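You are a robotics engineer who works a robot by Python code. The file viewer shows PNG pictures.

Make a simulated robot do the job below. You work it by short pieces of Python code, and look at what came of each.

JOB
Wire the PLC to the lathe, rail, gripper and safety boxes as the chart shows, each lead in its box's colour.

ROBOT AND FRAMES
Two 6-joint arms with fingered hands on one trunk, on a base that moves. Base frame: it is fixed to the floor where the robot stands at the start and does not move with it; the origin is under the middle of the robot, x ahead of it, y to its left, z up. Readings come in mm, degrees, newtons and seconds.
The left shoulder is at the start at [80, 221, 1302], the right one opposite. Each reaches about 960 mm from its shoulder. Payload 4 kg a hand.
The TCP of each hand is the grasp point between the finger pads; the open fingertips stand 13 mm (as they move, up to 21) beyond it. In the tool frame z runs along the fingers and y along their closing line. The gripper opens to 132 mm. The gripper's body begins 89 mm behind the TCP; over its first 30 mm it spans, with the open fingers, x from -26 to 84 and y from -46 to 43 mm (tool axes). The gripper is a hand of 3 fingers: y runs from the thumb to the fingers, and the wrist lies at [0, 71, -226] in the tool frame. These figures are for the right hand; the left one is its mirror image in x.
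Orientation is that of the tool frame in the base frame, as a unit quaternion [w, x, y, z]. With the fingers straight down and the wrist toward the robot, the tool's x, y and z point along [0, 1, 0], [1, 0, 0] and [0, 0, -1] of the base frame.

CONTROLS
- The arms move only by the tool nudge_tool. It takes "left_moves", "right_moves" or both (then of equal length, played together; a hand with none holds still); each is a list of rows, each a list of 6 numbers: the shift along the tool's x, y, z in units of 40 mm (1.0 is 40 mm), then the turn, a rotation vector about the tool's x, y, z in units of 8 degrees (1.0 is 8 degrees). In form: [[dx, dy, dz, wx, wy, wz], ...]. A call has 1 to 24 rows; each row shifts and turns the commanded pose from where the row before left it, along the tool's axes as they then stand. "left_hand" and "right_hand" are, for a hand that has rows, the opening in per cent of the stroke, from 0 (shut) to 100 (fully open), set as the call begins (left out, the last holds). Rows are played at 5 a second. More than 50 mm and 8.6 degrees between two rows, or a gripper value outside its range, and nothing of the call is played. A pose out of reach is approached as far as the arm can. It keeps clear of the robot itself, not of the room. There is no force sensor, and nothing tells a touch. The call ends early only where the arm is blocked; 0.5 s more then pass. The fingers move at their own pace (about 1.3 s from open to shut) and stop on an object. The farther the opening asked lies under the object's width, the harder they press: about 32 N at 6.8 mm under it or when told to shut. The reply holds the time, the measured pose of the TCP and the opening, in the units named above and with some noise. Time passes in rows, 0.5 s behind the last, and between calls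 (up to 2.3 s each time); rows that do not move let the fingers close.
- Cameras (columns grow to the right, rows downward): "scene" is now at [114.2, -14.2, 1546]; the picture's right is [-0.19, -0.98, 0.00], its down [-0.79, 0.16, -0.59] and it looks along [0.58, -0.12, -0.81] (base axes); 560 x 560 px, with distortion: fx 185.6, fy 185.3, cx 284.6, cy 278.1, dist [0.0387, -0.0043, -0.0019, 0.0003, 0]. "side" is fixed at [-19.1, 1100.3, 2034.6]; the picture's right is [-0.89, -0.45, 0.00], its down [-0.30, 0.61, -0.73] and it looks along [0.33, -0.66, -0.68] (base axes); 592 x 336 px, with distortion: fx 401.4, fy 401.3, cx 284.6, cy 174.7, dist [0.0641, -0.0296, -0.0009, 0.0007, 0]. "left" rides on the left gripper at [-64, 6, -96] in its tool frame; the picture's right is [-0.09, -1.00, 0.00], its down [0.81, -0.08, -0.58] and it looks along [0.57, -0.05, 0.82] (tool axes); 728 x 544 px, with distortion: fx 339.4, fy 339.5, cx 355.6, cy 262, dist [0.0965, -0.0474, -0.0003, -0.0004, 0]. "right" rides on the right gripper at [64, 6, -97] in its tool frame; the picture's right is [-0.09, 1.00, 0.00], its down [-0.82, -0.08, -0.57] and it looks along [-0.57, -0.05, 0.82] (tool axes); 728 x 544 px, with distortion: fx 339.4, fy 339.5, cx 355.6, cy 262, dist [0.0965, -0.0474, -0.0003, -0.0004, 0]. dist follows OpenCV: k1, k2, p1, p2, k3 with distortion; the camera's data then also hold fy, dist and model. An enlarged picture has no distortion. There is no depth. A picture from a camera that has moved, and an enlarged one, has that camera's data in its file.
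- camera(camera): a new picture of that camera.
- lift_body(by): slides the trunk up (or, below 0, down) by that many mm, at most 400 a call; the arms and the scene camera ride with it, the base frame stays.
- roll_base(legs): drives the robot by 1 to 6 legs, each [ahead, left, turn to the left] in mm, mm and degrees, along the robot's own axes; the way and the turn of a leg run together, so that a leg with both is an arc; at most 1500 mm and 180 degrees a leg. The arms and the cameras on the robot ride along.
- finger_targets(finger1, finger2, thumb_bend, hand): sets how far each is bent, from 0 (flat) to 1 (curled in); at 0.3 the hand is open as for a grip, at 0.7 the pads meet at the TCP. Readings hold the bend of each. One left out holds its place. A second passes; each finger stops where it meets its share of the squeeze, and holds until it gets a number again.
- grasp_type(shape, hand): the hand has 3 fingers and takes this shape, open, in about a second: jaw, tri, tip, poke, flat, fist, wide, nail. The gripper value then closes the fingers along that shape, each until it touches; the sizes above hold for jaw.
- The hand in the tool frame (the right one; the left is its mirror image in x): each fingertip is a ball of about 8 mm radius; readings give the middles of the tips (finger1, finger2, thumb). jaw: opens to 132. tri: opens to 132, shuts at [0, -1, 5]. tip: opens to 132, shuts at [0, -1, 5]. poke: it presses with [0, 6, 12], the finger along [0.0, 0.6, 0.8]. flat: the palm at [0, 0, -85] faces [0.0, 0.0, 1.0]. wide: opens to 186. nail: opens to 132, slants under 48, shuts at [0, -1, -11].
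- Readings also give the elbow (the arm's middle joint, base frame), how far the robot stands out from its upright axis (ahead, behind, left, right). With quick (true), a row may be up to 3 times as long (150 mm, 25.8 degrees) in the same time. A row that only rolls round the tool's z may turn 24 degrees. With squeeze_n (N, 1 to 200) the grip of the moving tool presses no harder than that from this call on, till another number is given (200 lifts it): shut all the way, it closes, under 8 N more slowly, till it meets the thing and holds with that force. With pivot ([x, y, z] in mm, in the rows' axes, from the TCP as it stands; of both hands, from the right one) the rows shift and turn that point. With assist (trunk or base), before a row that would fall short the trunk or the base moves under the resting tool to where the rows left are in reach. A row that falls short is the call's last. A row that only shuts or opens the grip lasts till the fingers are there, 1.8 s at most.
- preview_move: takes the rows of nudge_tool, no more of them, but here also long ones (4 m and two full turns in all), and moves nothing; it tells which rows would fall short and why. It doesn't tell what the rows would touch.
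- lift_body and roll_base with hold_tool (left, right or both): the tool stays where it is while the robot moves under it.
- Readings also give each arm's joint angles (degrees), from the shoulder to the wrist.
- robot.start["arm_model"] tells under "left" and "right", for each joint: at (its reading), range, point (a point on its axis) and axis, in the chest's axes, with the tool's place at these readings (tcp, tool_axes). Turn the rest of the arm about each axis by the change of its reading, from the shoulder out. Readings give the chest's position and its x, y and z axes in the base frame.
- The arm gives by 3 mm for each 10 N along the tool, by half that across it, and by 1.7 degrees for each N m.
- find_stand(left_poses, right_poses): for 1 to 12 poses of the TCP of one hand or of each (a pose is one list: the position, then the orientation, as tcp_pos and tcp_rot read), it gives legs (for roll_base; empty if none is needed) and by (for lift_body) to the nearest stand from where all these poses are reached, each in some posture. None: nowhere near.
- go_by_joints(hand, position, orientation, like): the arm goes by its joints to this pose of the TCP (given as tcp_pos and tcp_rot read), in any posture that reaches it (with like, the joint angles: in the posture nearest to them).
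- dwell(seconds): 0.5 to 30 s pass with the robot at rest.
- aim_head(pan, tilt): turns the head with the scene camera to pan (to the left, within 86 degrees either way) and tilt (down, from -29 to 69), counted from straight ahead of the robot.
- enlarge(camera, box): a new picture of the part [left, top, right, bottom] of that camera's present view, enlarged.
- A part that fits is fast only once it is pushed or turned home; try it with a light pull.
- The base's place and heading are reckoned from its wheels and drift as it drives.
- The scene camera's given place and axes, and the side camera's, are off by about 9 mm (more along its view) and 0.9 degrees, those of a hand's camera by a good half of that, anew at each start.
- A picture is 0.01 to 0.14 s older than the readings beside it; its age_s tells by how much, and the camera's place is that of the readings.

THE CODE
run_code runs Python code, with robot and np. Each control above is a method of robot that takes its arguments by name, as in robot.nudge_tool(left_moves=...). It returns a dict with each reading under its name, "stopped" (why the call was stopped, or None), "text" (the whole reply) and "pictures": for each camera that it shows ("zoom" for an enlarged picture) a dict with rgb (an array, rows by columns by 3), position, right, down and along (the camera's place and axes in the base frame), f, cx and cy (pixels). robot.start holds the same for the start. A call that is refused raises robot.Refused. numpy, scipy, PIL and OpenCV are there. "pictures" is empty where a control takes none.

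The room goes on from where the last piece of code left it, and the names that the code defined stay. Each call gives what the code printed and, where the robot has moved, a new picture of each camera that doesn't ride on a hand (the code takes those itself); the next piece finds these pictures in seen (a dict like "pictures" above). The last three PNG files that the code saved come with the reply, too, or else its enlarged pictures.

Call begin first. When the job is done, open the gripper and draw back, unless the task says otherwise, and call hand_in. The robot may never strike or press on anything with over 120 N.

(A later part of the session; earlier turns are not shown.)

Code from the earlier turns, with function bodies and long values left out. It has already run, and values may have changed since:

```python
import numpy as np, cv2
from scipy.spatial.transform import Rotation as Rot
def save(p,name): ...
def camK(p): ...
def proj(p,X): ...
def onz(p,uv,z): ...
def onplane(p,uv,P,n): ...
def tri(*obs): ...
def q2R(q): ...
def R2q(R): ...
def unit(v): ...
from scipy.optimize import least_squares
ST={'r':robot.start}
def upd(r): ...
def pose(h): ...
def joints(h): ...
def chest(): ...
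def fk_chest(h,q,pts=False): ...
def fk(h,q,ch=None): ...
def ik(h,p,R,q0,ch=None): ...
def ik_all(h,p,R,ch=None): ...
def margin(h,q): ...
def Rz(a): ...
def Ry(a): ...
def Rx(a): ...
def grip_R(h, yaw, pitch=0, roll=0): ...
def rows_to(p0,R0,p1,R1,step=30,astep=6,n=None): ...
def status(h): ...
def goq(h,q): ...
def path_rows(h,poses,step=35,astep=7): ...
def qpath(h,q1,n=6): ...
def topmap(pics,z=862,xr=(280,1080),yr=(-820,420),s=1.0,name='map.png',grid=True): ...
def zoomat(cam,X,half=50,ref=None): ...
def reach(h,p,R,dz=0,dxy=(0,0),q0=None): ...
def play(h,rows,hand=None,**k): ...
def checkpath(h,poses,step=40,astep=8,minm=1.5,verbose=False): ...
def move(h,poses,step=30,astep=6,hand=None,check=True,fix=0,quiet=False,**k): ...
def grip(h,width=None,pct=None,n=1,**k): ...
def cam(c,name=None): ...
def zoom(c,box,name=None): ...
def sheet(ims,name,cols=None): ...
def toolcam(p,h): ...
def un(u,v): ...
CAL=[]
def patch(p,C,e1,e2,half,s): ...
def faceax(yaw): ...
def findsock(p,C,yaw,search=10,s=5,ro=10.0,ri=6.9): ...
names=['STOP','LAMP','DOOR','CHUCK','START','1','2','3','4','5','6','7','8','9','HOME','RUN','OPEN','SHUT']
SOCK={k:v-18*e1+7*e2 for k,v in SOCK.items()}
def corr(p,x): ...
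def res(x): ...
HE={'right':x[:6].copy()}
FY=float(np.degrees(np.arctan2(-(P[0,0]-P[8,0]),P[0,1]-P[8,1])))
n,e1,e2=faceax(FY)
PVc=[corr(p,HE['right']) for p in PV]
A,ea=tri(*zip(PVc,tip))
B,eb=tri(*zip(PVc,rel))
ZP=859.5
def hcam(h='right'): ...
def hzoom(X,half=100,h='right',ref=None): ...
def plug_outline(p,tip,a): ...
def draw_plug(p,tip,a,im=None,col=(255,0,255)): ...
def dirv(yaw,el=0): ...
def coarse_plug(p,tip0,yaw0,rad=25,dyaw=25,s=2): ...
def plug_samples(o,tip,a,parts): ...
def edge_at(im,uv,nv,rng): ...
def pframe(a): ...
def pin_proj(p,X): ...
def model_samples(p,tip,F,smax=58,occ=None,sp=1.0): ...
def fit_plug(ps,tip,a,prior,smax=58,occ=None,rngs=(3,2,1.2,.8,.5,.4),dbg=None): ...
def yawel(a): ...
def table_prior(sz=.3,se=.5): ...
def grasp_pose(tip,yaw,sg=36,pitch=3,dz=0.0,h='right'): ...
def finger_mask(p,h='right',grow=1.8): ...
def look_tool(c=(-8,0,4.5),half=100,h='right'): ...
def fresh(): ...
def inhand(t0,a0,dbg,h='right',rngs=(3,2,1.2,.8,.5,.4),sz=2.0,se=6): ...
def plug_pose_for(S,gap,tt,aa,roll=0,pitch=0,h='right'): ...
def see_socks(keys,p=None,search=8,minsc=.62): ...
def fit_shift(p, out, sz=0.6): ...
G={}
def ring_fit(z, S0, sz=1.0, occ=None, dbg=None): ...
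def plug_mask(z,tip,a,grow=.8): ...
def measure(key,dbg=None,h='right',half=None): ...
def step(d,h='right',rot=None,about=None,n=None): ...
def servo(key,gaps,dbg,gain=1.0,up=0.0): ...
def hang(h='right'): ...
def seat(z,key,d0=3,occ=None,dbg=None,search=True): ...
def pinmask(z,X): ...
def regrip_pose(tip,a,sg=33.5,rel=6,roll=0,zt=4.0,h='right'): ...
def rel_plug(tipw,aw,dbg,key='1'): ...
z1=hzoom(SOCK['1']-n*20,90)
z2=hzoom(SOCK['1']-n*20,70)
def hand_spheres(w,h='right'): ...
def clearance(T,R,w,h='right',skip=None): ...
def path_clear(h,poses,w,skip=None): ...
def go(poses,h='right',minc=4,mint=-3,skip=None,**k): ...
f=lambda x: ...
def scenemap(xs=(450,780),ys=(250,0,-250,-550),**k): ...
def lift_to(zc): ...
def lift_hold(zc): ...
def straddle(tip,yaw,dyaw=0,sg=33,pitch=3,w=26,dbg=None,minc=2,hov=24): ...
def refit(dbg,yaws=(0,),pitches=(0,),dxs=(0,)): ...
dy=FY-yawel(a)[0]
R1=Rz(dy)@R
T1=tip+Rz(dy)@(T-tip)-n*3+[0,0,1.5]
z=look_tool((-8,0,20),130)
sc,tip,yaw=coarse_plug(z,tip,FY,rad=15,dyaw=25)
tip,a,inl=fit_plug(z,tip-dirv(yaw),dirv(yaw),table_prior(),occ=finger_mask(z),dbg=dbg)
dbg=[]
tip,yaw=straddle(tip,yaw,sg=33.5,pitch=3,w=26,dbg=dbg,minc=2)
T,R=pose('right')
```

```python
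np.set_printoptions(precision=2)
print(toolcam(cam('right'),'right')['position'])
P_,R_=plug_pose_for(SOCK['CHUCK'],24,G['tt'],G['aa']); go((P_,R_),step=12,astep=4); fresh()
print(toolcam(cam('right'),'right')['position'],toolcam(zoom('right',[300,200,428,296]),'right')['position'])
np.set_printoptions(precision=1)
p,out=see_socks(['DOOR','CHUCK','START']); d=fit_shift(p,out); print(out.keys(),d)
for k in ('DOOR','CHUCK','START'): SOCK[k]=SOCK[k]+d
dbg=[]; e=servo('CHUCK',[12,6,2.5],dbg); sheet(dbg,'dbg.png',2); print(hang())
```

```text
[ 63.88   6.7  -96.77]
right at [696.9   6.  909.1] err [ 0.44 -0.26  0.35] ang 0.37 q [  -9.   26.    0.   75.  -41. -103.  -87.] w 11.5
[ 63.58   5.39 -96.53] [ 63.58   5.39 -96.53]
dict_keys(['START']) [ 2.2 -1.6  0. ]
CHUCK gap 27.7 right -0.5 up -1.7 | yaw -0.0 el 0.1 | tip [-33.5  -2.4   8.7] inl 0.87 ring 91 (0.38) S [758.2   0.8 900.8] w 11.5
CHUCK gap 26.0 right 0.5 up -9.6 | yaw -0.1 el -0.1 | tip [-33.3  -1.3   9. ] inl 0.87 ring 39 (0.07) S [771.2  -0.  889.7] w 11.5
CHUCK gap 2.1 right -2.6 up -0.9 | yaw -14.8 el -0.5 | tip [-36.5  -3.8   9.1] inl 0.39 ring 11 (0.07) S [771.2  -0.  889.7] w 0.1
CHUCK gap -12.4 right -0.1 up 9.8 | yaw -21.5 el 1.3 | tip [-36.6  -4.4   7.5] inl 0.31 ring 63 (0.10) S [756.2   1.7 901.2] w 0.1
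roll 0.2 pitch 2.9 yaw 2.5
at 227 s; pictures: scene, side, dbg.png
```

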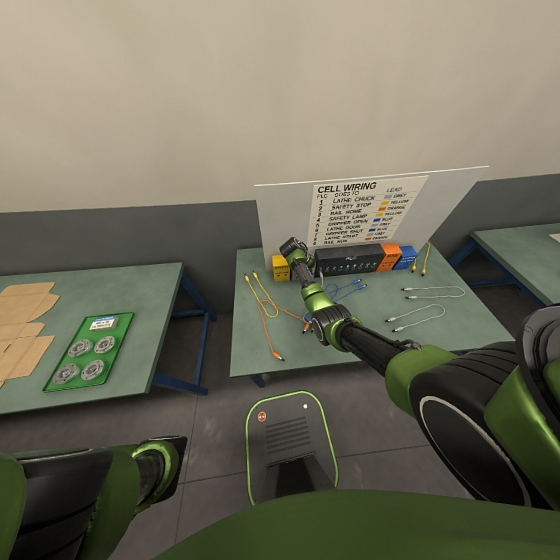

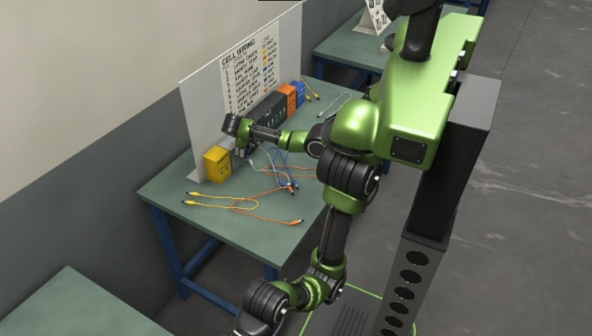

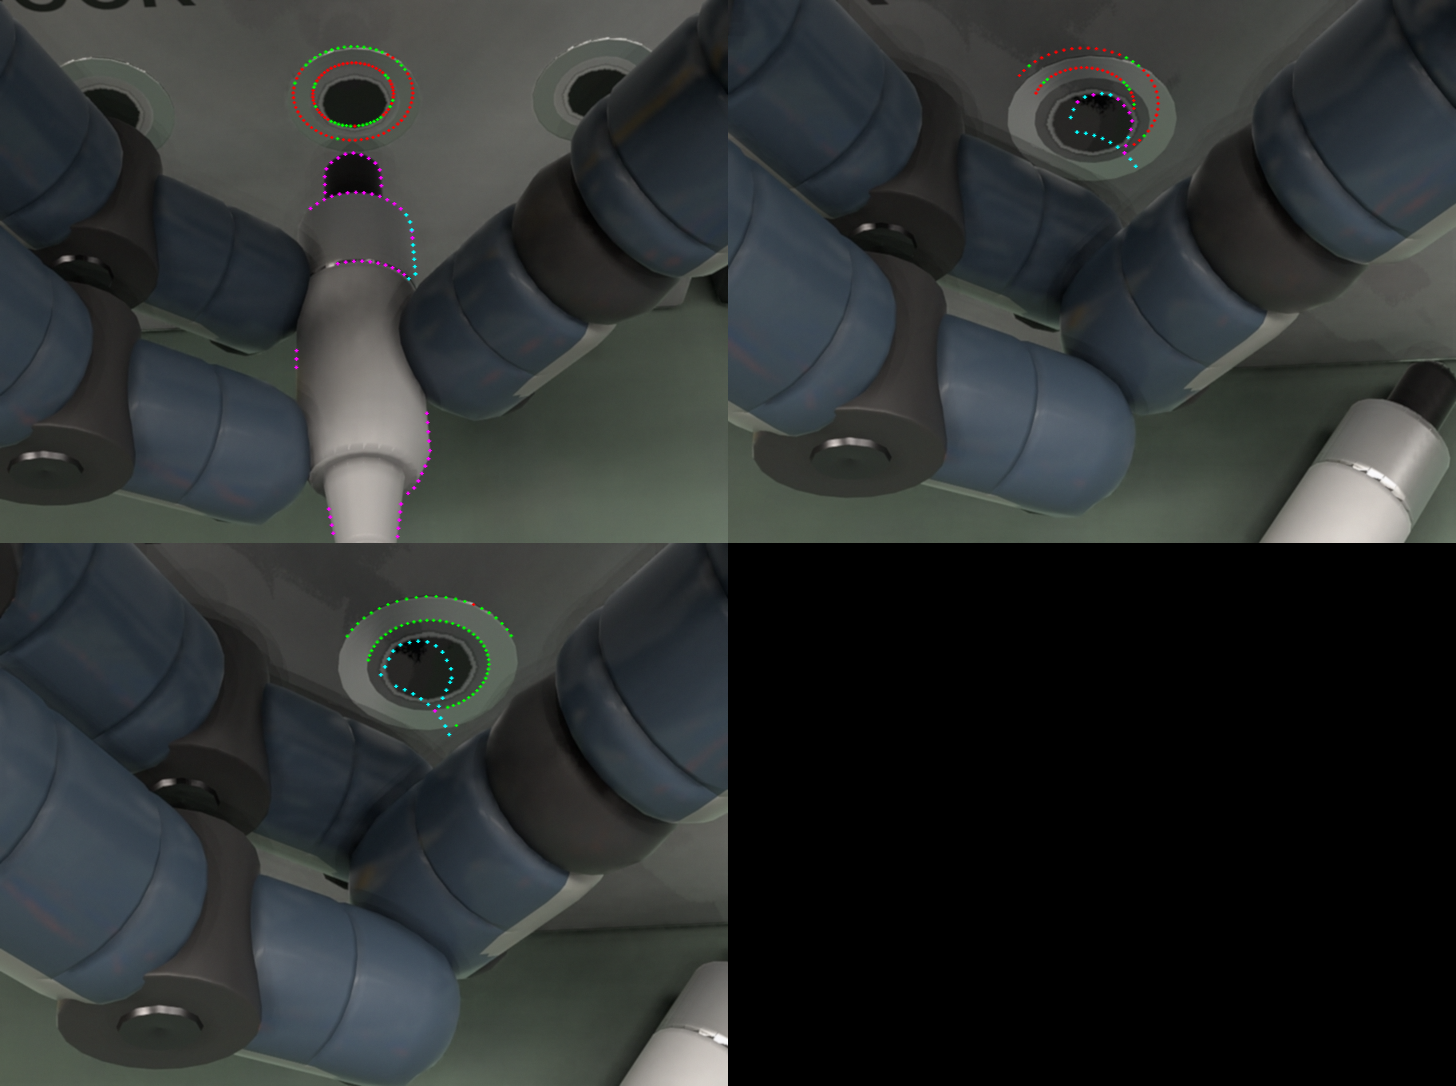

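```python
T,R=pose('right'); print(T,clearance(T,R,0))
move('right',(T-n*25+[0,0,8],R),step=10)
go((np.array([680,0,935.]),grip_R('right',0,3)),hand=60); fresh()
np.set_printoptions(precision=2)
ms=[];rs=[]
for c in CAL:
    T,R=c['pose']; K,d,Rc,o=camK(c['p']); ms.append(R.T@(o-T)); rs.append(Rot.from_matrix(R.T@Rc))
print(np.mean(ms,0),np.std(ms,0)); Rm=Rot.concatenate(rs).mean(); print(np.degrees([(Rm.inv()*r).as_rotvec() for r in rs]).std(0))
MOUNT=(np.mean(ms,0),Rm.as_matrix())
np.set_printoptions(precision=1)
p=hcam(); save(p['rgb'][::-1,::-1],'right.png'); zL=hzoom([756,2,902],90,ref=p); save(cv2.resize(patch(zL,np.array([756.2,1.7,901.5]),e1,e2,(50,15),8),None,fx=1.5,fy=1.5),'dbg.png')
```

```text
[731.8   6.2 897. ] {'box': 4.875351199853137, 'board': 47.29123873806185, 'table': 31.812667439985375, 'plug': 46.09528418958767}
right at [705.7   8.5 905.8] err [-1.2  0.4  0.8] ang 0.11 q [  -9.   28.    0.   72.  -41. -102.  -86.] w 0.1
right at [681.5  -0.1 934.5] err [ 1.5 -0.1 -0.5] ang 0.18 q [  -9.   23.    0.   83.  -42. -106.  -92.] w 77.9
[ 64.09   6.33 -96.69] [0.79 0.85 0.63]
[0.04 0.09 0.09]
at 229 s; pictures: scene, side, right.png, dbg.png
```

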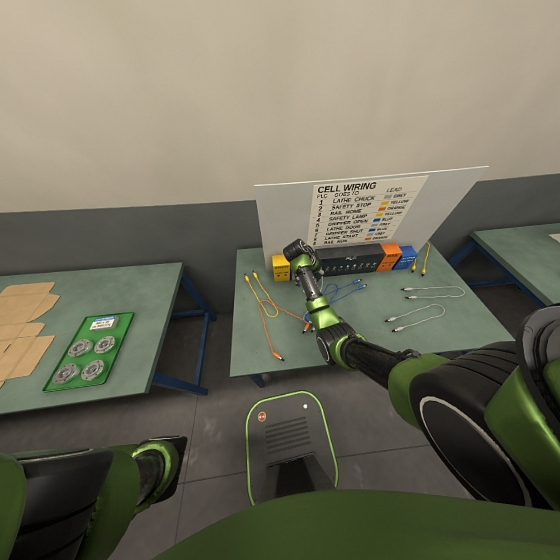

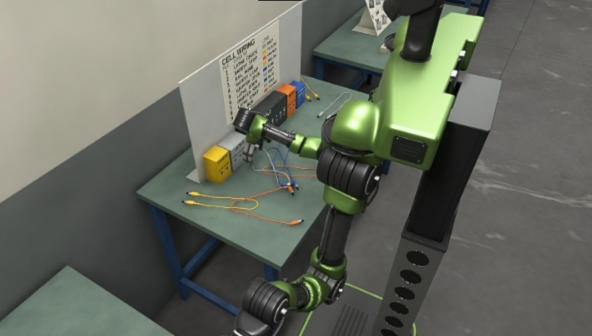

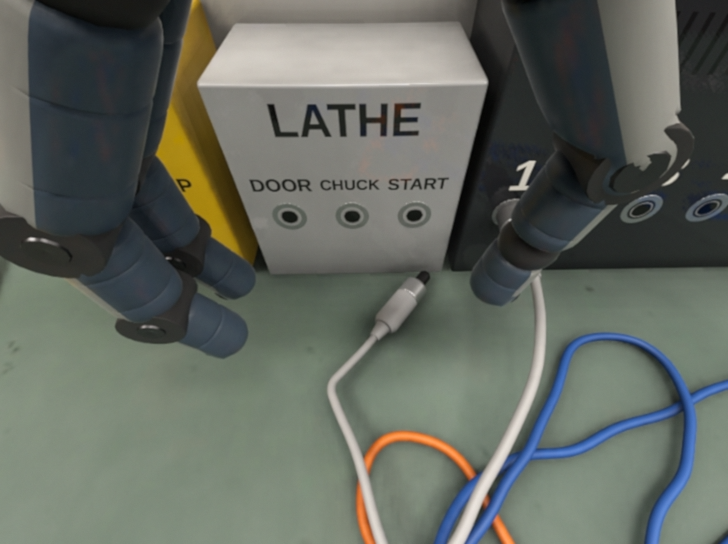

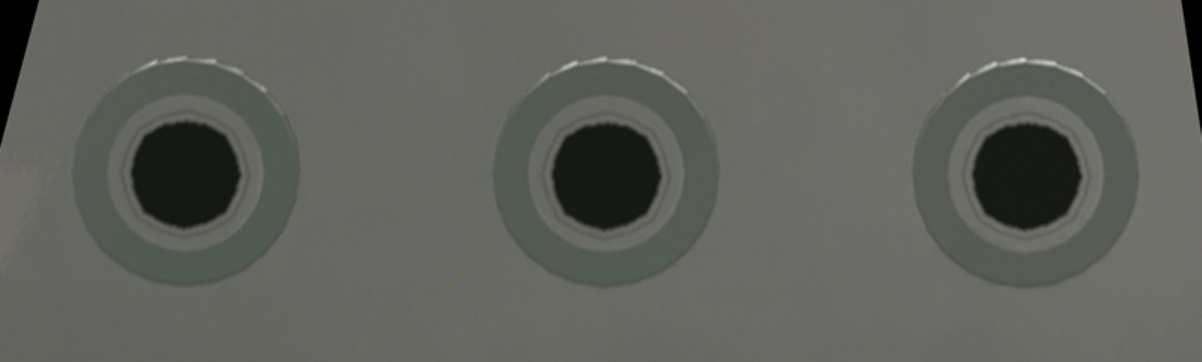

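```python
lib13=r'''
CC={}
def cam(c,name=None):
    p=robot.camera(camera=c)['pictures'][c]
    if name: save(p,name)
    return p
def upd(r):
    if 'left_tcp_pos' in r: ST['r']=r; CC.clear()
    return r
def hcam(h='right'):
    if h not in CC: CC[h]=cam(h)
    return corr(CC[h],HE[h])
def pose(h):
    r=ST['r']
    if h=='right':
        hcam(h); K,d,Rc,o=camK(CC[h]); R=Rc@MOUNT[1].T; return o-R@MOUNT[0],R
    return np.array(r[h+'_tcp_pos'],float), q2R(r[h+'_tcp_rot'])
def prep(p): return cv2.GaussianBlur(np.asarray(p['rgb']).astype(np.float32),(0,0),1.0)
def find_edge(im,u,nv,rng,sig=.9):
    t,pr=edge_at(im,u,nv,rng); dg=np.gradient(pr,axis=0)*2; m=dg.mean(1,keepdims=True)
    g=np.sqrt(m[:,0]**2+6*((dg-m)**2).mean(1))
    loc=cv2.blur(pr.mean(1)[:,None].astype(np.float32),(1,17),borderType=cv2.BORDER_REPLICATE)[:,0]+25
    pk=(g>=np.roll(g,1))&(g>=np.roll(g,-1)); pk[[0,-1]]=False
    sc=np.sqrt(g/loc)*np.exp(-.25*(t/(rng*sig))**2)*pk; i=int(np.argmax(sc))
    if sc[i]<=0: return u,0.
    d=np.clip(.5*(g[i-1]-g[i+1])/(g[i-1]-2*g[i]+g[i+1]-1e-9),-1,1)
    return u+nv*(t[i]+.5*d),float(min(g[i]/loc[i]/.03,1))
def fit_plug(ps,tip,a,prior,smax=58,occ=None,rngs=(3,2,1.2,.8,.5,.4),dbg=None):
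    if isinstance(ps,dict): ps=[ps]; occ=[occ]
    elif occ is None: occ=[None]*len(ps)
    ims=[prep(p) for p in ps]; tip=np.array(tip,float); a=unit(a)
    for rng in rngs:
        F=pframe(a); D=[]
        for p,im,oc in zip(ps,ims,occ):
            S,pxmm=model_samples(p,tip,F,smax,oc)
            if not S: continue
            L=np.array([s[0] for s in S]); N=np.array([s[1] for s in S]); uv=pin_proj(p,tip+L@F.T)
            E=[find_edge(im,u,nv,max(rng*pxmm,3)) for u,nv in zip(uv,N)]
            wt=np.array([e[1]*(.35 if s[2]=='ring' else 1) for e,s in zip(E,S)])
            D.append((p,L,N,np.array([e[0] for e in E]),wt,pxmm))
        if not D: return tip,a,0.
        def par(x):
            dR=Rot.from_rotvec(F@np.array([0,x[3],x[4]])/57.3).as_matrix(); return tip+x[:3],dR@F
        def f(x):
            t2,F2=par(x); out=[]
            for p,L,N,tg,wt,pxmm in D:
                r=((pin_proj(p,t2+L@F2.T)-tg)*N).sum(1)/pxmm; c=max(rng/4,.1)
                out.append(wt*np.sign(r)*np.sqrt(np.log1p((r/c)**2)+1e-12)*c/.2)
            return np.r_[np.concatenate(out),prior(t2,F2[:,0])]
        s=least_squares(f,np.zeros(5)+1e-4,max_nfev=25); tip,F2=par(s.x); a=F2[:,0]
    rr=np.concatenate([((pin_proj(p,tip+L@F2.T)-tg)*N).sum(1)/pxmm+(wt<.12)*9 for p,L,N,tg,wt,pxmm in D])
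    inl=float(np.mean(np.abs(rr)<.2))
    if dbg is not None:
        for p,L,N,tg,wt,pxmm in D:
            im=np.ascontiguousarray(p['rgb']).copy()
            for u,t_,w in zip(pin_proj(p,tip+L@F2.T),tg,wt):
                cv2.circle(im,tuple(np.round(u*16).astype(int).tolist()),20,(255,0,255) if (np.linalg.norm(u-t_)<.2*pxmm and w>.12) else (0,255,255),-1,cv2.LINE_AA,4)
            dbg.append(im[::-1,::-1])
    return tip,a,inl
def ring_pts(hole):
    n,e1,e2=faceax(FY); t=np.linspace(0,2*np.pi,48,endpoint=False); U=np.cos(t)[:,None]*e1+np.sin(t)[:,None]*e2; V=-np.sin(t)[:,None]*e1+np.cos(t)[:,None]*e2
    k=np.sin(t)>-.6
    L=[U[k]*9.5,U*6.45]; T=[V[k],V]
    if hole: L.append(U*4.48+n*.15); T.append(V)
    return np.concatenate(L),np.concatenate(T)
def ring_fit(z,S0,occ=None,dbg=None,hole=True,search=3.5,sp=1.0,sz=.8):
    n,e1,e2=faceax(FY); im=prep(z); S0=np.array(S0,float); L,V=ring_pts(hole); H,W=im.shape[:2]
    pxmm=z['f']/np.dot(S0-z['position'],z['along'])
    loc=cv2.blur(im.mean(2),(15,15))+25; gx=cv2.Sobel(im,cv2.CV_32F,1,0)/8; gy=cv2.Sobel(im,cv2.CV_32F,0,1)/8
    def geo(S):
        uv=pin_proj(z,S+L); e=pin_proj(z,S+L+V*.1)-uv; N=np.c_[e[:,1],-e[:,0]]/np.linalg.norm(e,axis=1)[:,None]
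        ok=(uv[:,0]>3)&(uv[:,0]<W-4)&(uv[:,1]>3)&(uv[:,1]<H-4); ui=np.clip(np.round(uv).astype(int),0,[W-1,H-1])
        if occ is not None: ok&=~occ[ui[:,1],ui[:,0]]
        return uv,N,ok,ui
    best=(-1,S0)
    for dx in np.arange(-search,search+.01,.25):
        for dy in np.arange(-search*1.3,search*1.3+.01,.25):
            S=S0+dx*e1+dy*e2; uv,N,ok,ui=geo(S); dg=gx[ui[:,1],ui[:,0]]*N[:,:1]+gy[ui[:,1],ui[:,0]]*N[:,1:]; m=dg.mean(1,keepdims=True)
            g=np.sqrt(m[:,0]**2+6*((dg-m)**2).mean(1))/loc[ui[:,1],ui[:,0]]; sc=(np.minimum(g,.04)*ok).sum()/(ok.sum()+15)
            if sc>best[0]: best=(sc,S)
    S=best[1]
    for rng in (.6,.4,.3):
        uv,N,ok,ui=geo(S); E=[find_edge(im,u,nv,max(rng*pxmm,2.5)) if o else (u,0.) for u,nv,o in zip(uv,N,ok)]
        tg=np.array([e[0] for e in E]); wt=np.array([e[1] for e in E])
        def f(x):
            r=((pin_proj(z,x+L)-tg)*N).sum(1)/pxmm
            return np.r_[wt*np.sign(r)*np.sqrt(np.log1p((r/.1)**2)+1e-12)*.5,(x[2]-902.0)/sz,np.dot(x-S0,n)/sp]
        S=least_squares(f,S+1e-3).x
    r=((pin_proj(z,S+L)-tg)*N).sum(1)/pxmm; good=(np.abs(r)<.15)&(wt>.25)
    if dbg is not None:
        for u,o,w in zip(pin_proj(z,S+L),good,ok):
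            if w: cv2.circle(dbg,(int((W-1-u[0])*16),int((H-1-u[1])*16)),16,(0,255,0) if o else (255,0,0),-1,cv2.LINE_AA,4)
    return S,int(good.sum()),int(ok.sum())
'''
open('lib13.py','w').write(lib13); exec(lib13)
np.set_printoptions(precision=2)
im=np.ascontiguousarray(zL['rgb'][::-1,::-1]).copy()
for k,o in (('DOOR',-35),('CHUCK',0),('START',35)):
    S,g,t=ring_fit(zL,np.array([756.2,1.7,902])+e1*o,dbg=im); print(k,S,g,t, ring_fit(zL,np.array([756.2,1.7,902])+e1*o,sp=30,sz=30)[0]); SOCK[k]=S
dbg=[im]
for zz in (z1,z2):
    S,g,t=ring_fit(zz,np.array([748.6,-86.9,902]),occ=plug_mask(zz,np.array([748.6,-86.9,902])+n*12,n,1),hole=False,search=2)
    tip,a,inl=fit_plug(zz,S+n*12,n,lambda t,a:(t-S-n*12)/20,occ=pinmask(zz,S),dbg=dbg); e=tip-S; print(S,g,t,'depth',e@n,e@e1,e[2],np.array(yawel(a))-[FY,0],inl)
for pp in PVc:
    tip,a,inl=fit_plug(pp,A-[0,1,0],unit(A-B),table_prior(20,20)); print(tip,np.array(yawel(a)),inl)
np.set_printoptions(precision=1)
sheet(dbg,'dbg.png',2)
```

```text
DOOR [758.87  36.21 902.08] 115 129 [758.83  36.2  902.11]
CHUCK [756.3    1.25 901.92] 108 129 [756.5    1.25 901.73]
START [753.66 -33.68 901.84] 114 129 [753.93 -33.75 901.58]
[749.38 -87.2  902.41] 15 15 depth 11.390215045745865 -0.07614774665367009 6.638711577283857 [0.01 7.83] 0.788135593220339
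[748.54 -86.09 901.94] 8 8 depth 11.49684117884119 5.446475089855206 4.996078785926443 [-6.09  5.18] 0.864406779661017
[ 589.99 -463.    859.02] [82.87  1.25] 0.9583333333333334
[ 591.85 -464.86  859.41] [82.95  1.  ] 0.9281045751633987
[ 591.23 -464.51  859.28] [82.84  0.59] 0.8552631578947368
[ 591.83 -462.22  858.43] [82.93  1.71] 0.959731543624161
at 229 s; pictures: dbg.png
```

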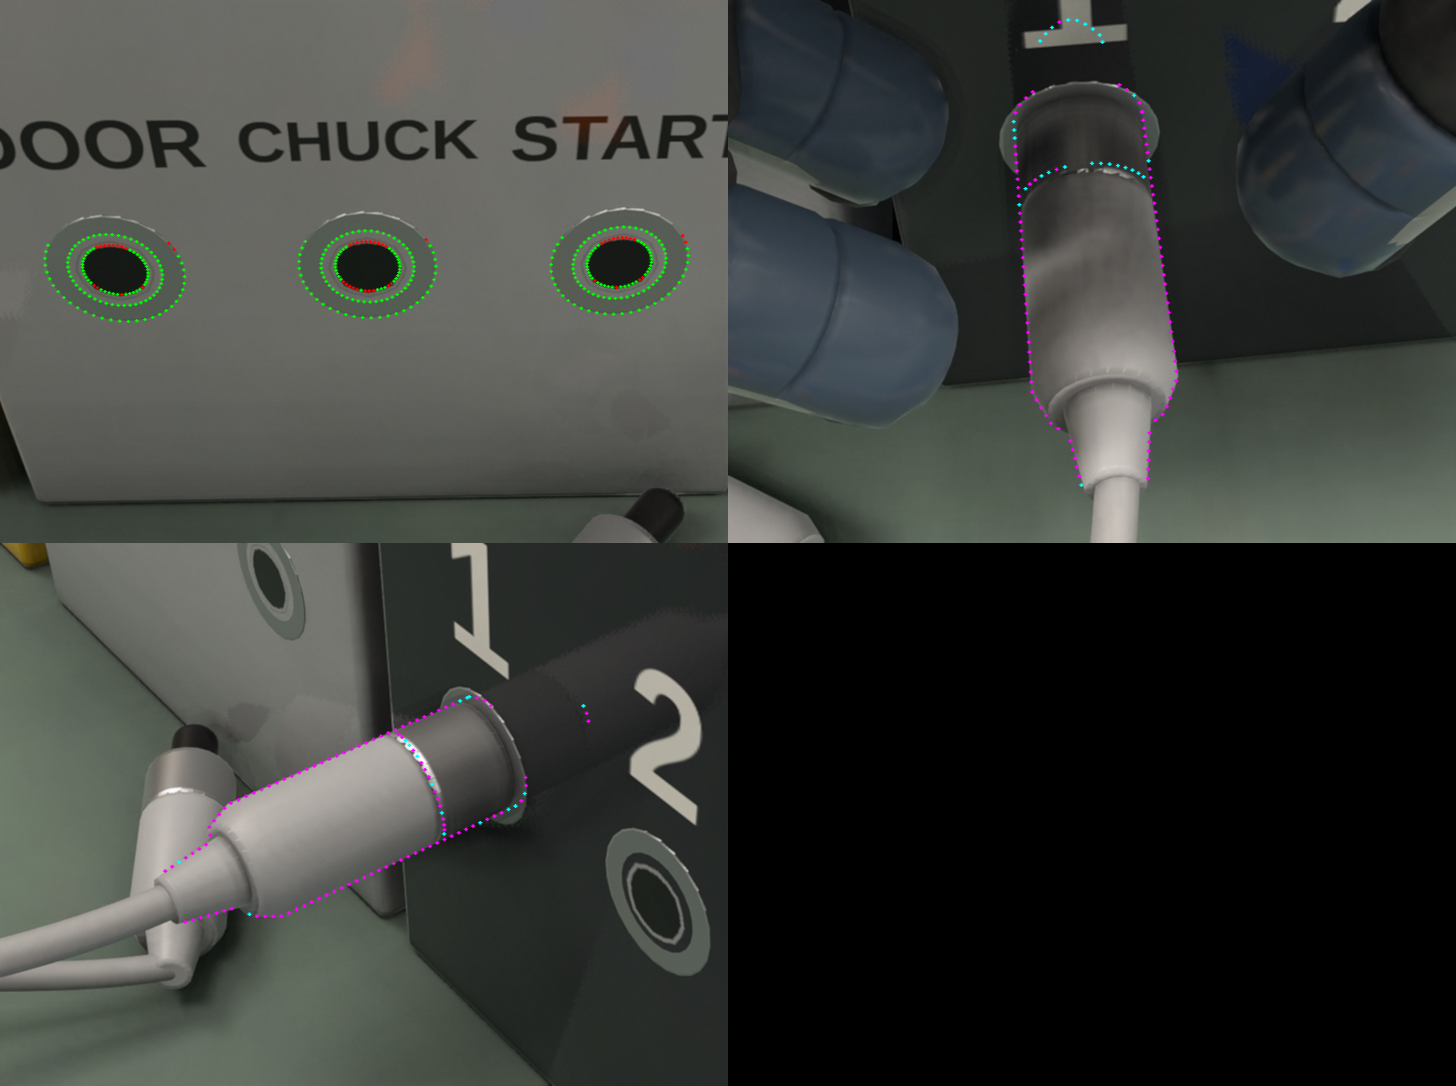

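```python
def locate(t0,y0,rad=20,dyaw=25,dbg=None,half=120):
    t0=np.array([t0[0],t0[1],ZP]); z=hzoom(t0-dirv(y0)*25,half); oc=finger_mask(z)
    sc,tip,yaw=coarse_plug(z,t0,y0,rad=rad,dyaw=dyaw)
    tip,a,inl=fit_plug(z,tip-dirv(yaw),dirv(yaw),table_prior(.5,.7),occ=oc,dbg=dbg); yaw=yawel(a)[0]
    print('plug',tip,'yaw %.1f sc %.2f inl %.2f gap %.1f'%(yaw,sc,inl,(SOCK['1']-tip)@n)); return tip,yaw
def heads(tip,yaw,dys,sgs=(33,38),w=28):
    for dy in dys:
        for sg in sgs:
            R=grip_R('right',yaw+dy,3); T=tip-dirv(yaw)*sg+[0,0,5]; c=clearance(T,R,w); q,e=ik('right',T,R,joints('right'))
            print('dy',dy,'sg',sg,'box %.1f plug %.1f q4 %.0f m %.0f'%(c['box'],c['plug'],q[3],margin('right',q) if e<1 else -1),end=' | ')
        print()
dbg=[]; tip,yaw=locate(onz(p,un(426,273),ZP),-42,dbg=dbg); heads(tip,yaw,(10,15,20,25,30)); sheet(dbg,'dbg.png')
```

```text
plug [745.3 -44.1 858.9] yaw -41.3 sc 1.92 inl 0.93 gap 7.6
dy 10 sg 33 box -6.6 plug 8.8 q4 46 m 9 | dy 10 sg 38 box -2.6 plug 12.2 q4 48 m 8 | 
dy 15 sg 33 box -3.4 plug 7.1 q4 49 m 11 | dy 15 sg 38 box 0.6 plug 10.0 q4 50 m 10 | 
dy 20 sg 33 box -0.1 plug 5.7 q4 51 m 13 | dy 20 sg 38 box 3.9 plug 8.5 q4 53 m 12 | 
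dy 25 sg 33 box 3.5 plug 3.3 q4 54 m 15 | dy 25 sg 38 box 7.5 plug 7.4 q4 55 m 14 | 
dy 30 sg 33 box 7.2 plug 1.2 q4 56 m 17 | dy 30 sg 38 box 11.2 plug 5.2 q4 57 m 17 |
at 229 s; pictures: dbg.png
```

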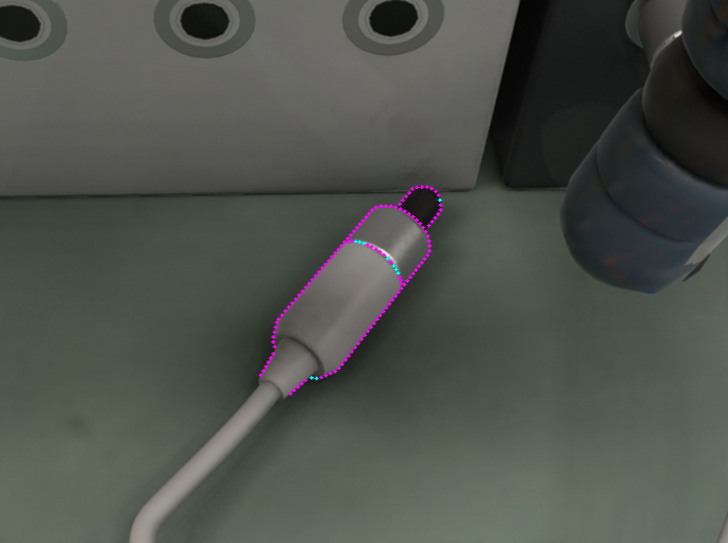

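```python
dbg=[]
go((np.array([700,-15,925.]),grip_R('right',yaw+22,3)),hand=30/1.32)
tip,yaw=straddle(tip,yaw,dyaw=22,sg=35,pitch=3,w=30,dbg=dbg,minc=1.5)
grip('right',pct=0,squeeze_n=8); fresh(); G['tt']=np.array([-36,-9,7.3]); G['aa']=unit([-1,-.26,.06]); refit(dbg,(-16,-22,-10),(0,),(0,-3,3))
sheet(dbg,'dbg.png')
```

```text
right at [700.  -16.3 923.9] err [ 0.  -1.3 -1.1] ang 0.35 q [  -6.   30.    0.   71.  -40. -113.  -75.] w 32.4
hover fit [744.5 -45.  858. ] [-41.3  -0.9] inl 0.94
down at [718.1 -21.7 864.1] in hand: tip [-31.5 -14.1   7.9] axis at x=0 [-1.2  6. ] yaw -21.6 pitch 3.3 inl 0.95
right w 9.8 bend [0.65, 0.67, 0.67] tips [[11.2, 15.9, 5.2], [-12.8, 12.2, 6.1], [0.0, -15.2, 5.0]]
in hand: tip [-34.6  -8.5   8.3] axis [0.3 6.4] yaw -14.1 pitch 3.1 inl 0.95 w 11.5 [[12.1, 14.6, 5.1], [-11.3, 10.9, 4.9], [-0.1, -13.5, 3.8]]
at 237 s; pictures: scene, side, dbg.png
```

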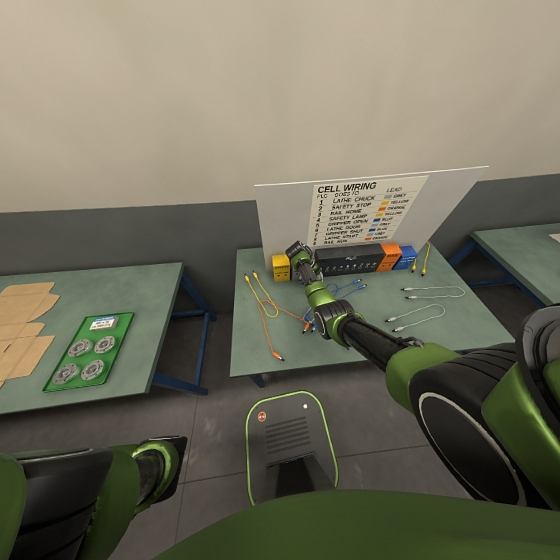

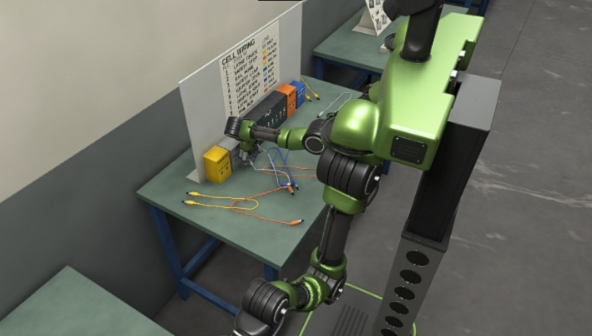

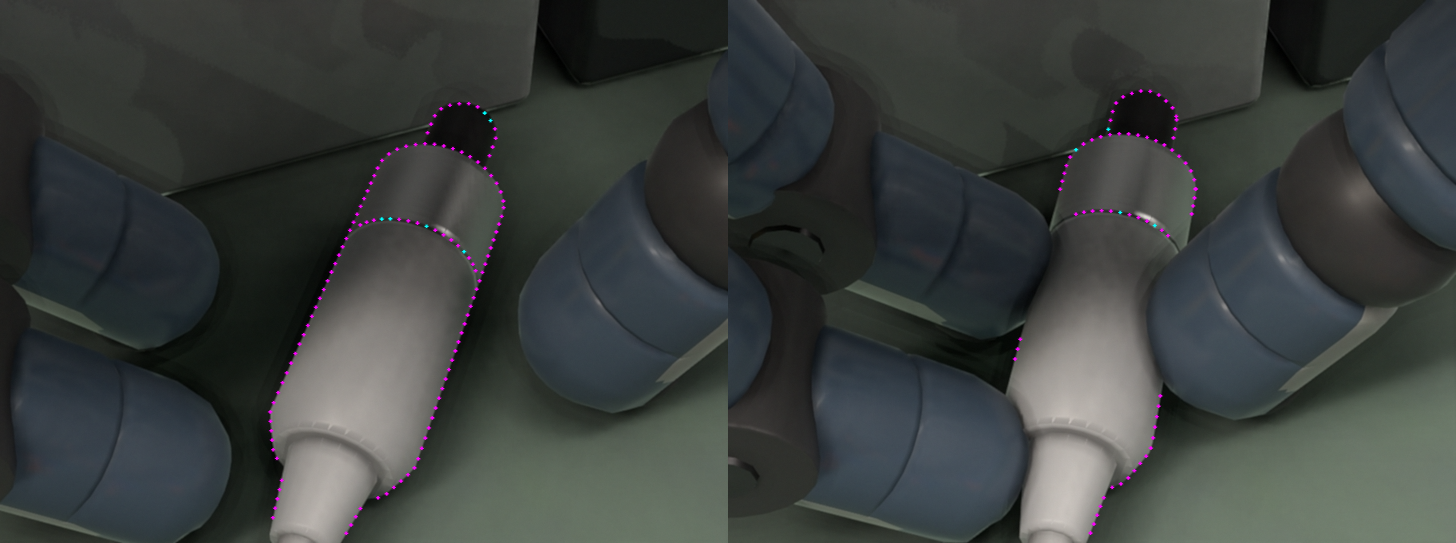

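```python
def set_down(tip_xy,yaw,w=24,via=None):
    T,R=pose('right'); tip=T+R@G['tt']; a=R@G['aa']; dy=yaw-yawel(a)[0]
    R1=Rz(dy)@R; T1=np.array([tip_xy[0],tip_xy[1],tip[2]])+Rz(dy)@(T-tip); T1[2]=865.3
    go((via or [])+[(T1,R1)],step=8,astep=4,minc=1,mint=-5)
    grip('right',w); T,R=pose('right'); go((T+[0,0,23],R),step=8,minc=0,mint=-5); fresh()
def pick(tip,yaw,dbg,sg=33.5,pitch=3,w=26,sq=10,**k):
    tip,yaw=straddle(tip,yaw,sg=sg,pitch=pitch,w=w,dbg=None,**k)
    grip('right',pct=0,squeeze_n=sq); fresh(); inl=refit(dbg,(0,-4,4),(0,),(0,))
    if inl<.8 or ST['r']['right_grip_width']<7 or abs(G['aa'][1])>.12: raise RuntimeError('doubtful grip')
def raise_(d,dbg):
    T,R=pose('right'); d=np.array(d,float); go([(T+d*.2,R),(T+d,R)],step=8,mint=-5,minc=1); fresh(); inl=refit(dbg,(0,-4,4),(0,-3),(0,))
    if inl<.8 or ST['r']['right_grip_width']<7: raise RuntimeError('doubtful grip')
dbg=[]
try:
    t1=SOCK['CHUCK']-n*7+e1*8
    set_down(t1,FY+5)
    tip,yaw=locate(t1,FY,dbg=dbg)
    pick(tip,yaw,dbg); raise_(-n*20+[0,0,42],dbg)
finally: sheet(dbg,'dbg.png',2)
```

```text
right at [714.5  -8.2 865.5] err [ 1.7 -1.2  0.2] ang 0.62 q [ -7.  25.   0.  69. -39. -86. -96.] w 11.4
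right w 25.7 bend [0.62, 0.65, 0.63] tips [[11.3, 21.7, 4.5], [-12.2, 16.3, 4.9], [-0.2, -18.8, 2.7]]
right at [712.   -5.7 887.3] err [-1.6  2.  -0.5] ang 0.12 q [ -8.  25.   0.  73. -39. -90. -98.] w 24.2
plug [750.3 -26.2 859.1] yaw -26.9 sc 1.04 inl 0.93 gap 3.9
Traceback (most recent call last):
  File "code66", line 19, in <module>
    pick(tip,yaw,dbg); raise_(-n*20+[0,0,42],dbg)
    ~~~~^^^^^^^^^^^^^
  File "code66", line 8, in pick
    tip,yaw=straddle(tip,yaw,sg=sg,pitch=pitch,w=w,dbg=None,**k)
            ~~~~~~~~^^^^^^^^^^^^^^^^^^^^^^^^^^^^^^^^^^^^^^^^^^^^
RuntimeError: clearance {'box': -2.8, 'board': 26.6, 'table': 22.5, 'plug': 22.7}
at 243 s; pictures: scene, side, dbg.png
```

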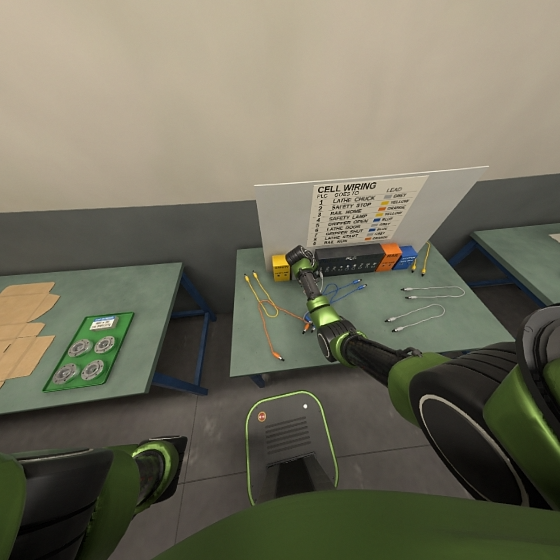

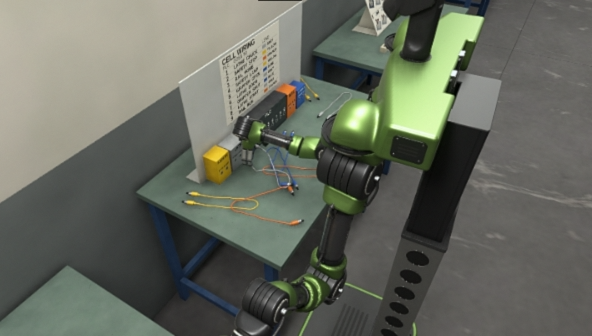

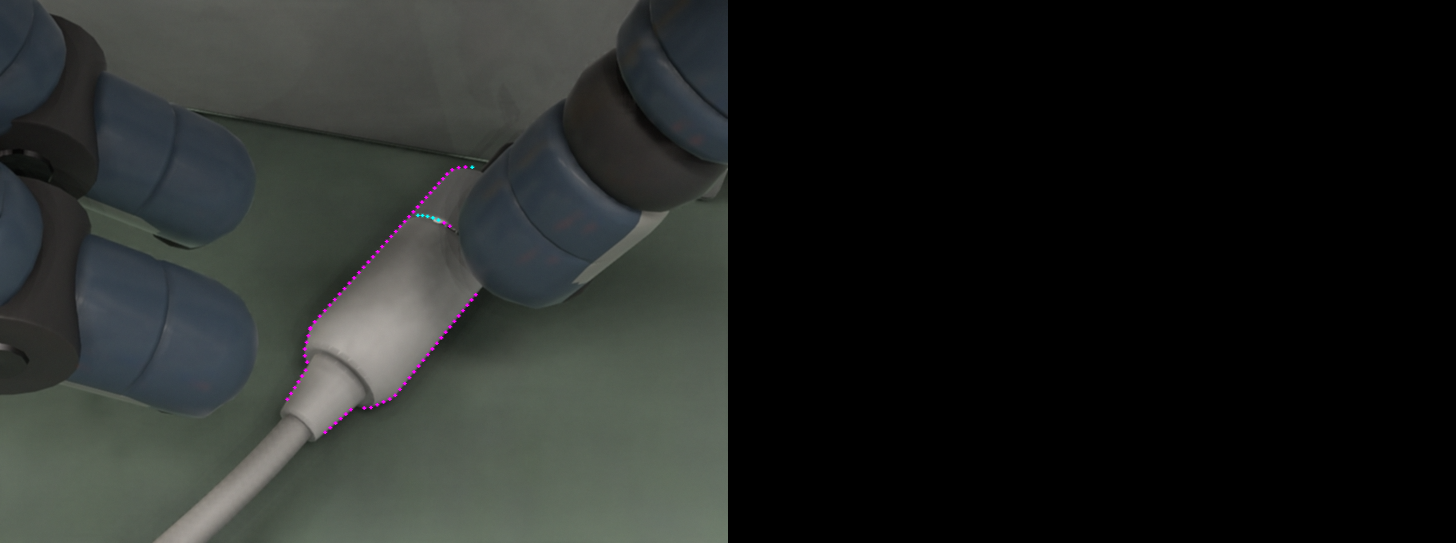

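```python
def pick(tip,yaw,dbg,sg=33.5,pitch=3,w=26,sq=10,dyaw=0,**k):
    tip,yaw=straddle(tip,yaw,sg=sg,pitch=pitch,w=w,dbg=None,dyaw=dyaw,**k)
    grip('right',pct=0,squeeze_n=sq); fresh(); y=-dyaw*.7; inl=refit(dbg,(y,y-4,y+4),(0,),(0,2))
    if inl<.8 or ST['r']['right_grip_width']<7 or abs(G['aa'][1])>.28: raise RuntimeError('doubtful grip')
def raise_(d,dbg):
    T,R=pose('right'); d=np.array(d,float); go([(T+d*.2,R),(T+d,R)],step=8,mint=-5,minc=1); fresh(); y=np.degrees(G['aa'][1]); inl=refit(dbg,(y,y-4,y+4),(0,-3),(0,))
    if inl<.8 or ST['r']['right_grip_width']<7: raise RuntimeError('doubtful grip')
heads(tip,yaw,(8,10,12))
dbg=[]
try:
    pick(tip,yaw,dbg,dyaw=11,sg=33,w=27,minc=1.5); raise_(-n*20+[0,0,42],dbg)
finally: sheet(dbg,'dbg.png',2)
```

```text
dy 8 sg 33 box 2.0 plug 14.6 q4 52 m 13 | dy 8 sg 38 box 6.6 plug 17.7 q4 53 m 12 | 
dy 10 sg 33 box 3.4 plug 13.7 q4 53 m 14 | dy 10 sg 38 box 8.0 plug 17.1 q4 54 m 13 | 
dy 12 sg 33 box 4.8 plug 12.9 q4 54 m 15 | dy 12 sg 38 box 9.5 plug 16.2 q4 55 m 14 | 
hover fit [750.7 -24.3 858.9] [-26.8  -0.7] inl 0.99
down at [721.  -10.2 863.7] in hand: tip [-32.2  -6.5   8.7] axis at x=0 [-0.4  6.4] yaw -10.8 pitch 4.0 inl 0.94
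right w 11.7 bend [0.65, 0.67, 0.67] tips [[12.3, 16.2, 4.8], [-11.7, 13.7, 5.5], [-0.1, -15.3, 5.2]]
in hand: tip [-32.6  -3.9   8.8] axis [0.3 6.6] yaw -7.3 pitch 3.8 inl 0.97 w 10.7 [[12.3, 16.2, 4.8], [-12.3, 13.3, 5.0], [0.0, -13.0, 4.0]]
right at [702.   -8.3 903.8] err [ 0.4  0.3 -1.8] ang 0.51 q [  -7.   29.    0.   68.  -40. -109.  -75.] w 11.5
in hand: tip [-32.9  -3.    8.2] axis [0.8 6.7] yaw -6.6 pitch 2.6 inl 0.94 w 11.5 [[11.5, 14.4, 4.9], [-12.3, 13.3, 5.0], [0.0, -13.0, 4.0]]
at 252 s; pictures: scene, side, dbg.png
```

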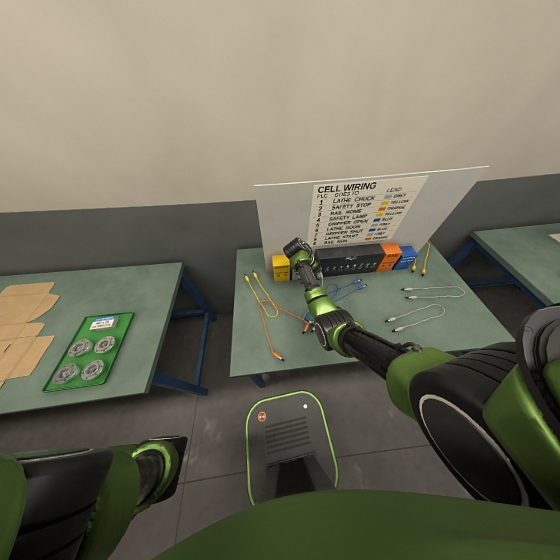

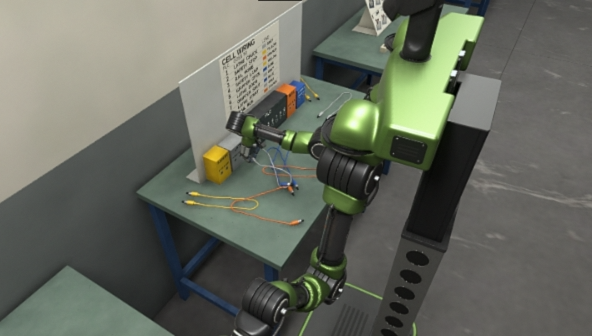

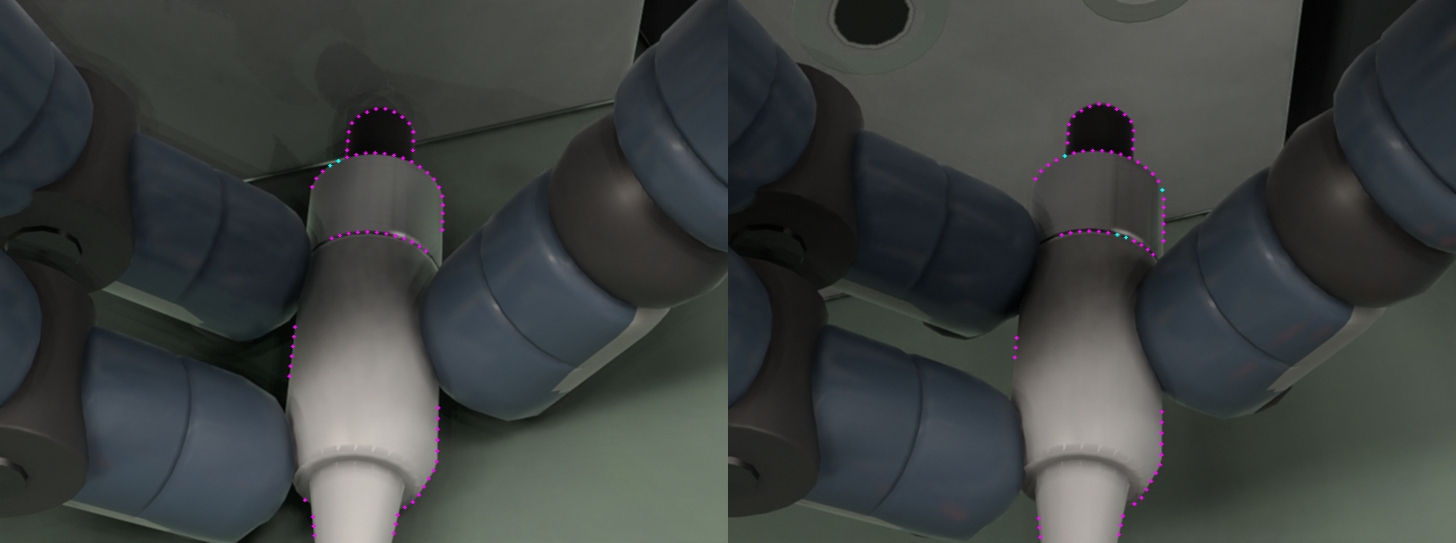

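```python
lib14=r'''
def measure(key,dbg=None,h='right',strict=True,inside=False):
    T,R=pose(h); ref=hcam(h); n,e1,e2=faceax(FY); tt,aa=G['tt'],G['aa']
    ua=proj(ref,SOCK[key]+[0,0,14]); ub=proj(ref,T+R@(tt-aa*54)); c=(ua+ub)/2
    hv=max(np.abs(ua-ub)[1]/2+10,60,np.abs(ua-ub)[0]/2); hu=hv*728/544
    z=corr(zoom(h,[c[0]-hu,c[1]-hv,c[0]+hu,c[1]+hv]),HE[h]); oc=finger_mask(z,h)
    a0=aa.copy(); c0=tt-aa*(tt[0]/aa[0])
    def pr(t,a):
        t_=R.T@(t-T); a_=R.T@a; c=t_-a_*(t_[0]/a_[0])
        return np.array([(c[2]-c0[2])/.5,np.degrees(a_[2]-a0[2])/3])
    best=None
    for rn in ((.8,.6,.4,.4),(2.5,1.5,.8,.5,.4)):
        d=[]; tip,a,inl=fit_plug(z,T+R@tt,R@aa,pr,occ=oc,dbg=d,rngs=rn)
        if best is None or inl>best[2]: best=(tip,a,inl,d[0])
        if inl>.88: break
    tip,a,inl,im=best; im=np.ascontiguousarray(im)
    S,g,t=ring_fit(z,SOCK[key],oc|plug_mask(z,tip,a),im,hole=key in names[:5]+names[14:],search=3)
    if dbg is not None: dbg.append(im)
    jump=np.linalg.norm(S-SOCK[key]); e=S-tip; yw,el=yawel(a); t2,a2=R.T@(tip-T),R.T@a; c=t2-a2*(t2[0]/a2[0])
    print('%s gap %.1f right %.1f up %.1f | yaw %.1f el %.1f | tip'%(key,e@n,e@e1,e[2],yw-FY,el),t2,'cz %.1f inl %.2f ring %d/%d jump %.1f'%(c[2],inl,g,t,jump),'w',ST['r'][h+'_grip_width'])
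    if strict and (inl<.7 or g<25 or g<.55*t or jump>3.2 or ST['r'][h+'_grip_width']<7): raise RuntimeError('doubtful measurement')
    if inl>=.7: G['tt'],G['aa']=t2,a2
    if g>=25 and jump<=3.2: SOCK[key]=SOCK[key]*.6+S*.4
    return e,tip,a
def servo(key,gaps,dbg,up=0.0,tol=.7):
    n=faceax(FY)[0]; e,tip,a=measure(key,dbg); gaps=list(gaps); extra=0
    while gaps:
        g=gaps.pop(0); lat=e-n*(e@n)+[0,0,up]; rv=np.cross(a,n)
        if np.linalg.norm(lat)>6: raise RuntimeError('too far off')
        step(n*(e@n-g)+lat,rot=rv*.8 if (g>4 and np.linalg.norm(rv)>np.radians(.8)) else None,about=tip); fresh()
        e,tip,a=measure(key,dbg); lat=e-n*(e@n)+[0,0,up]
        if not gaps and np.linalg.norm(lat)>tol and extra<3:
            extra+=1; gaps=[min(max(e@n-.7,1.2),3)]
    return e
def reloc(keys,dbg=None,search=5):
    # shift the whole row of sockets to fit the present view
    ds=[]
    for k in keys:
        z=hzoom(SOCK[k],70); oc=finger_mask(z); im=np.ascontiguousarray(z['rgb'][::-1,::-1]).copy()
        S,g,t=ring_fit(z,SOCK[k],oc,im,hole=k in names[:5]+names[14:],search=search,sp=6)
        print('reloc',k,S-SOCK[k],g,t)
        if dbg is not None: dbg.append(im)
        if g>=45 and g>.6*t: ds.append(S-SOCK[k])
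    if not ds: raise RuntimeError('no socket seen')
    d=np.mean(ds,0); d[2]=0
    for k in SOCK: SOCK[k]=SOCK[k]+d
    return d
'''
open('lib14.py','w').write(lib14); exec(lib14)
SOCK['1']=np.array([748.8,-86.9,902.1])
for i in range(2,10): SOCK[str(i)]=SOCK['1']+e1*35*(i-1)
SOCK['STOP']=SOCK['DOOR']-e1*93.3; SOCK['LAMP']=SOCK['DOOR']-e1*58.3
SOCK['HOME']=SOCK['9']+e1*54.5; SOCK['RUN']=SOCK['HOME']+e1*35; SOCK['OPEN']=SOCK['9']+e1*150; SOCK['SHUT']=SOCK['OPEN']+e1*35
dbg=[]
try:
    P_,R_=plug_pose_for(SOCK['CHUCK'],18,G['tt'],G['aa']); go((P_,R_),step=12,astep=4); fresh()
    e=servo('CHUCK',[9,2.5],dbg)
finally: sheet(dbg[-2:],'dbg.png',2); print(hang())
```

```text
right at [702.6   2.3 907.8] err [-2.4 -2.  -0.9] ang 0.21 q [  -9.   26.    0.   74.  -41. -100.  -90.] w 11.5
CHUCK gap 18.5 right -0.9 up -0.5 | yaw 0.1 el 0.0 | tip [-33.2  -3.    8.5] cz 7.0 inl 0.86 ring 108/129 jump 2.4 w 11.5
CHUCK gap 8.4 right 0.2 up 0.1 | yaw -0.1 el -0.1 | tip [-33.2  -3.1   8.6] cz 7.1 inl 0.97 ring 81/112 jump 1.4 w 11.5
CHUCK gap 1.8 right -0.9 up 0.4 | yaw 0.5 el 0.2 | tip [-33.1  -3.6   8.6] cz 7.2 inl 0.89 ring 73/89 jump 0.8 w 10.0
CHUCK gap 1.6 right 0.1 up 0.1 | yaw 0.5 el 0.7 | tip [-33.2  -3.7   8.6] cz 7.5 inl 0.97 ring 77/87 jump 0.6 w 10.0
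roll -0.0 pitch 2.7 yaw 6.7
at 257 s; pictures: scene, side, dbg.png
```

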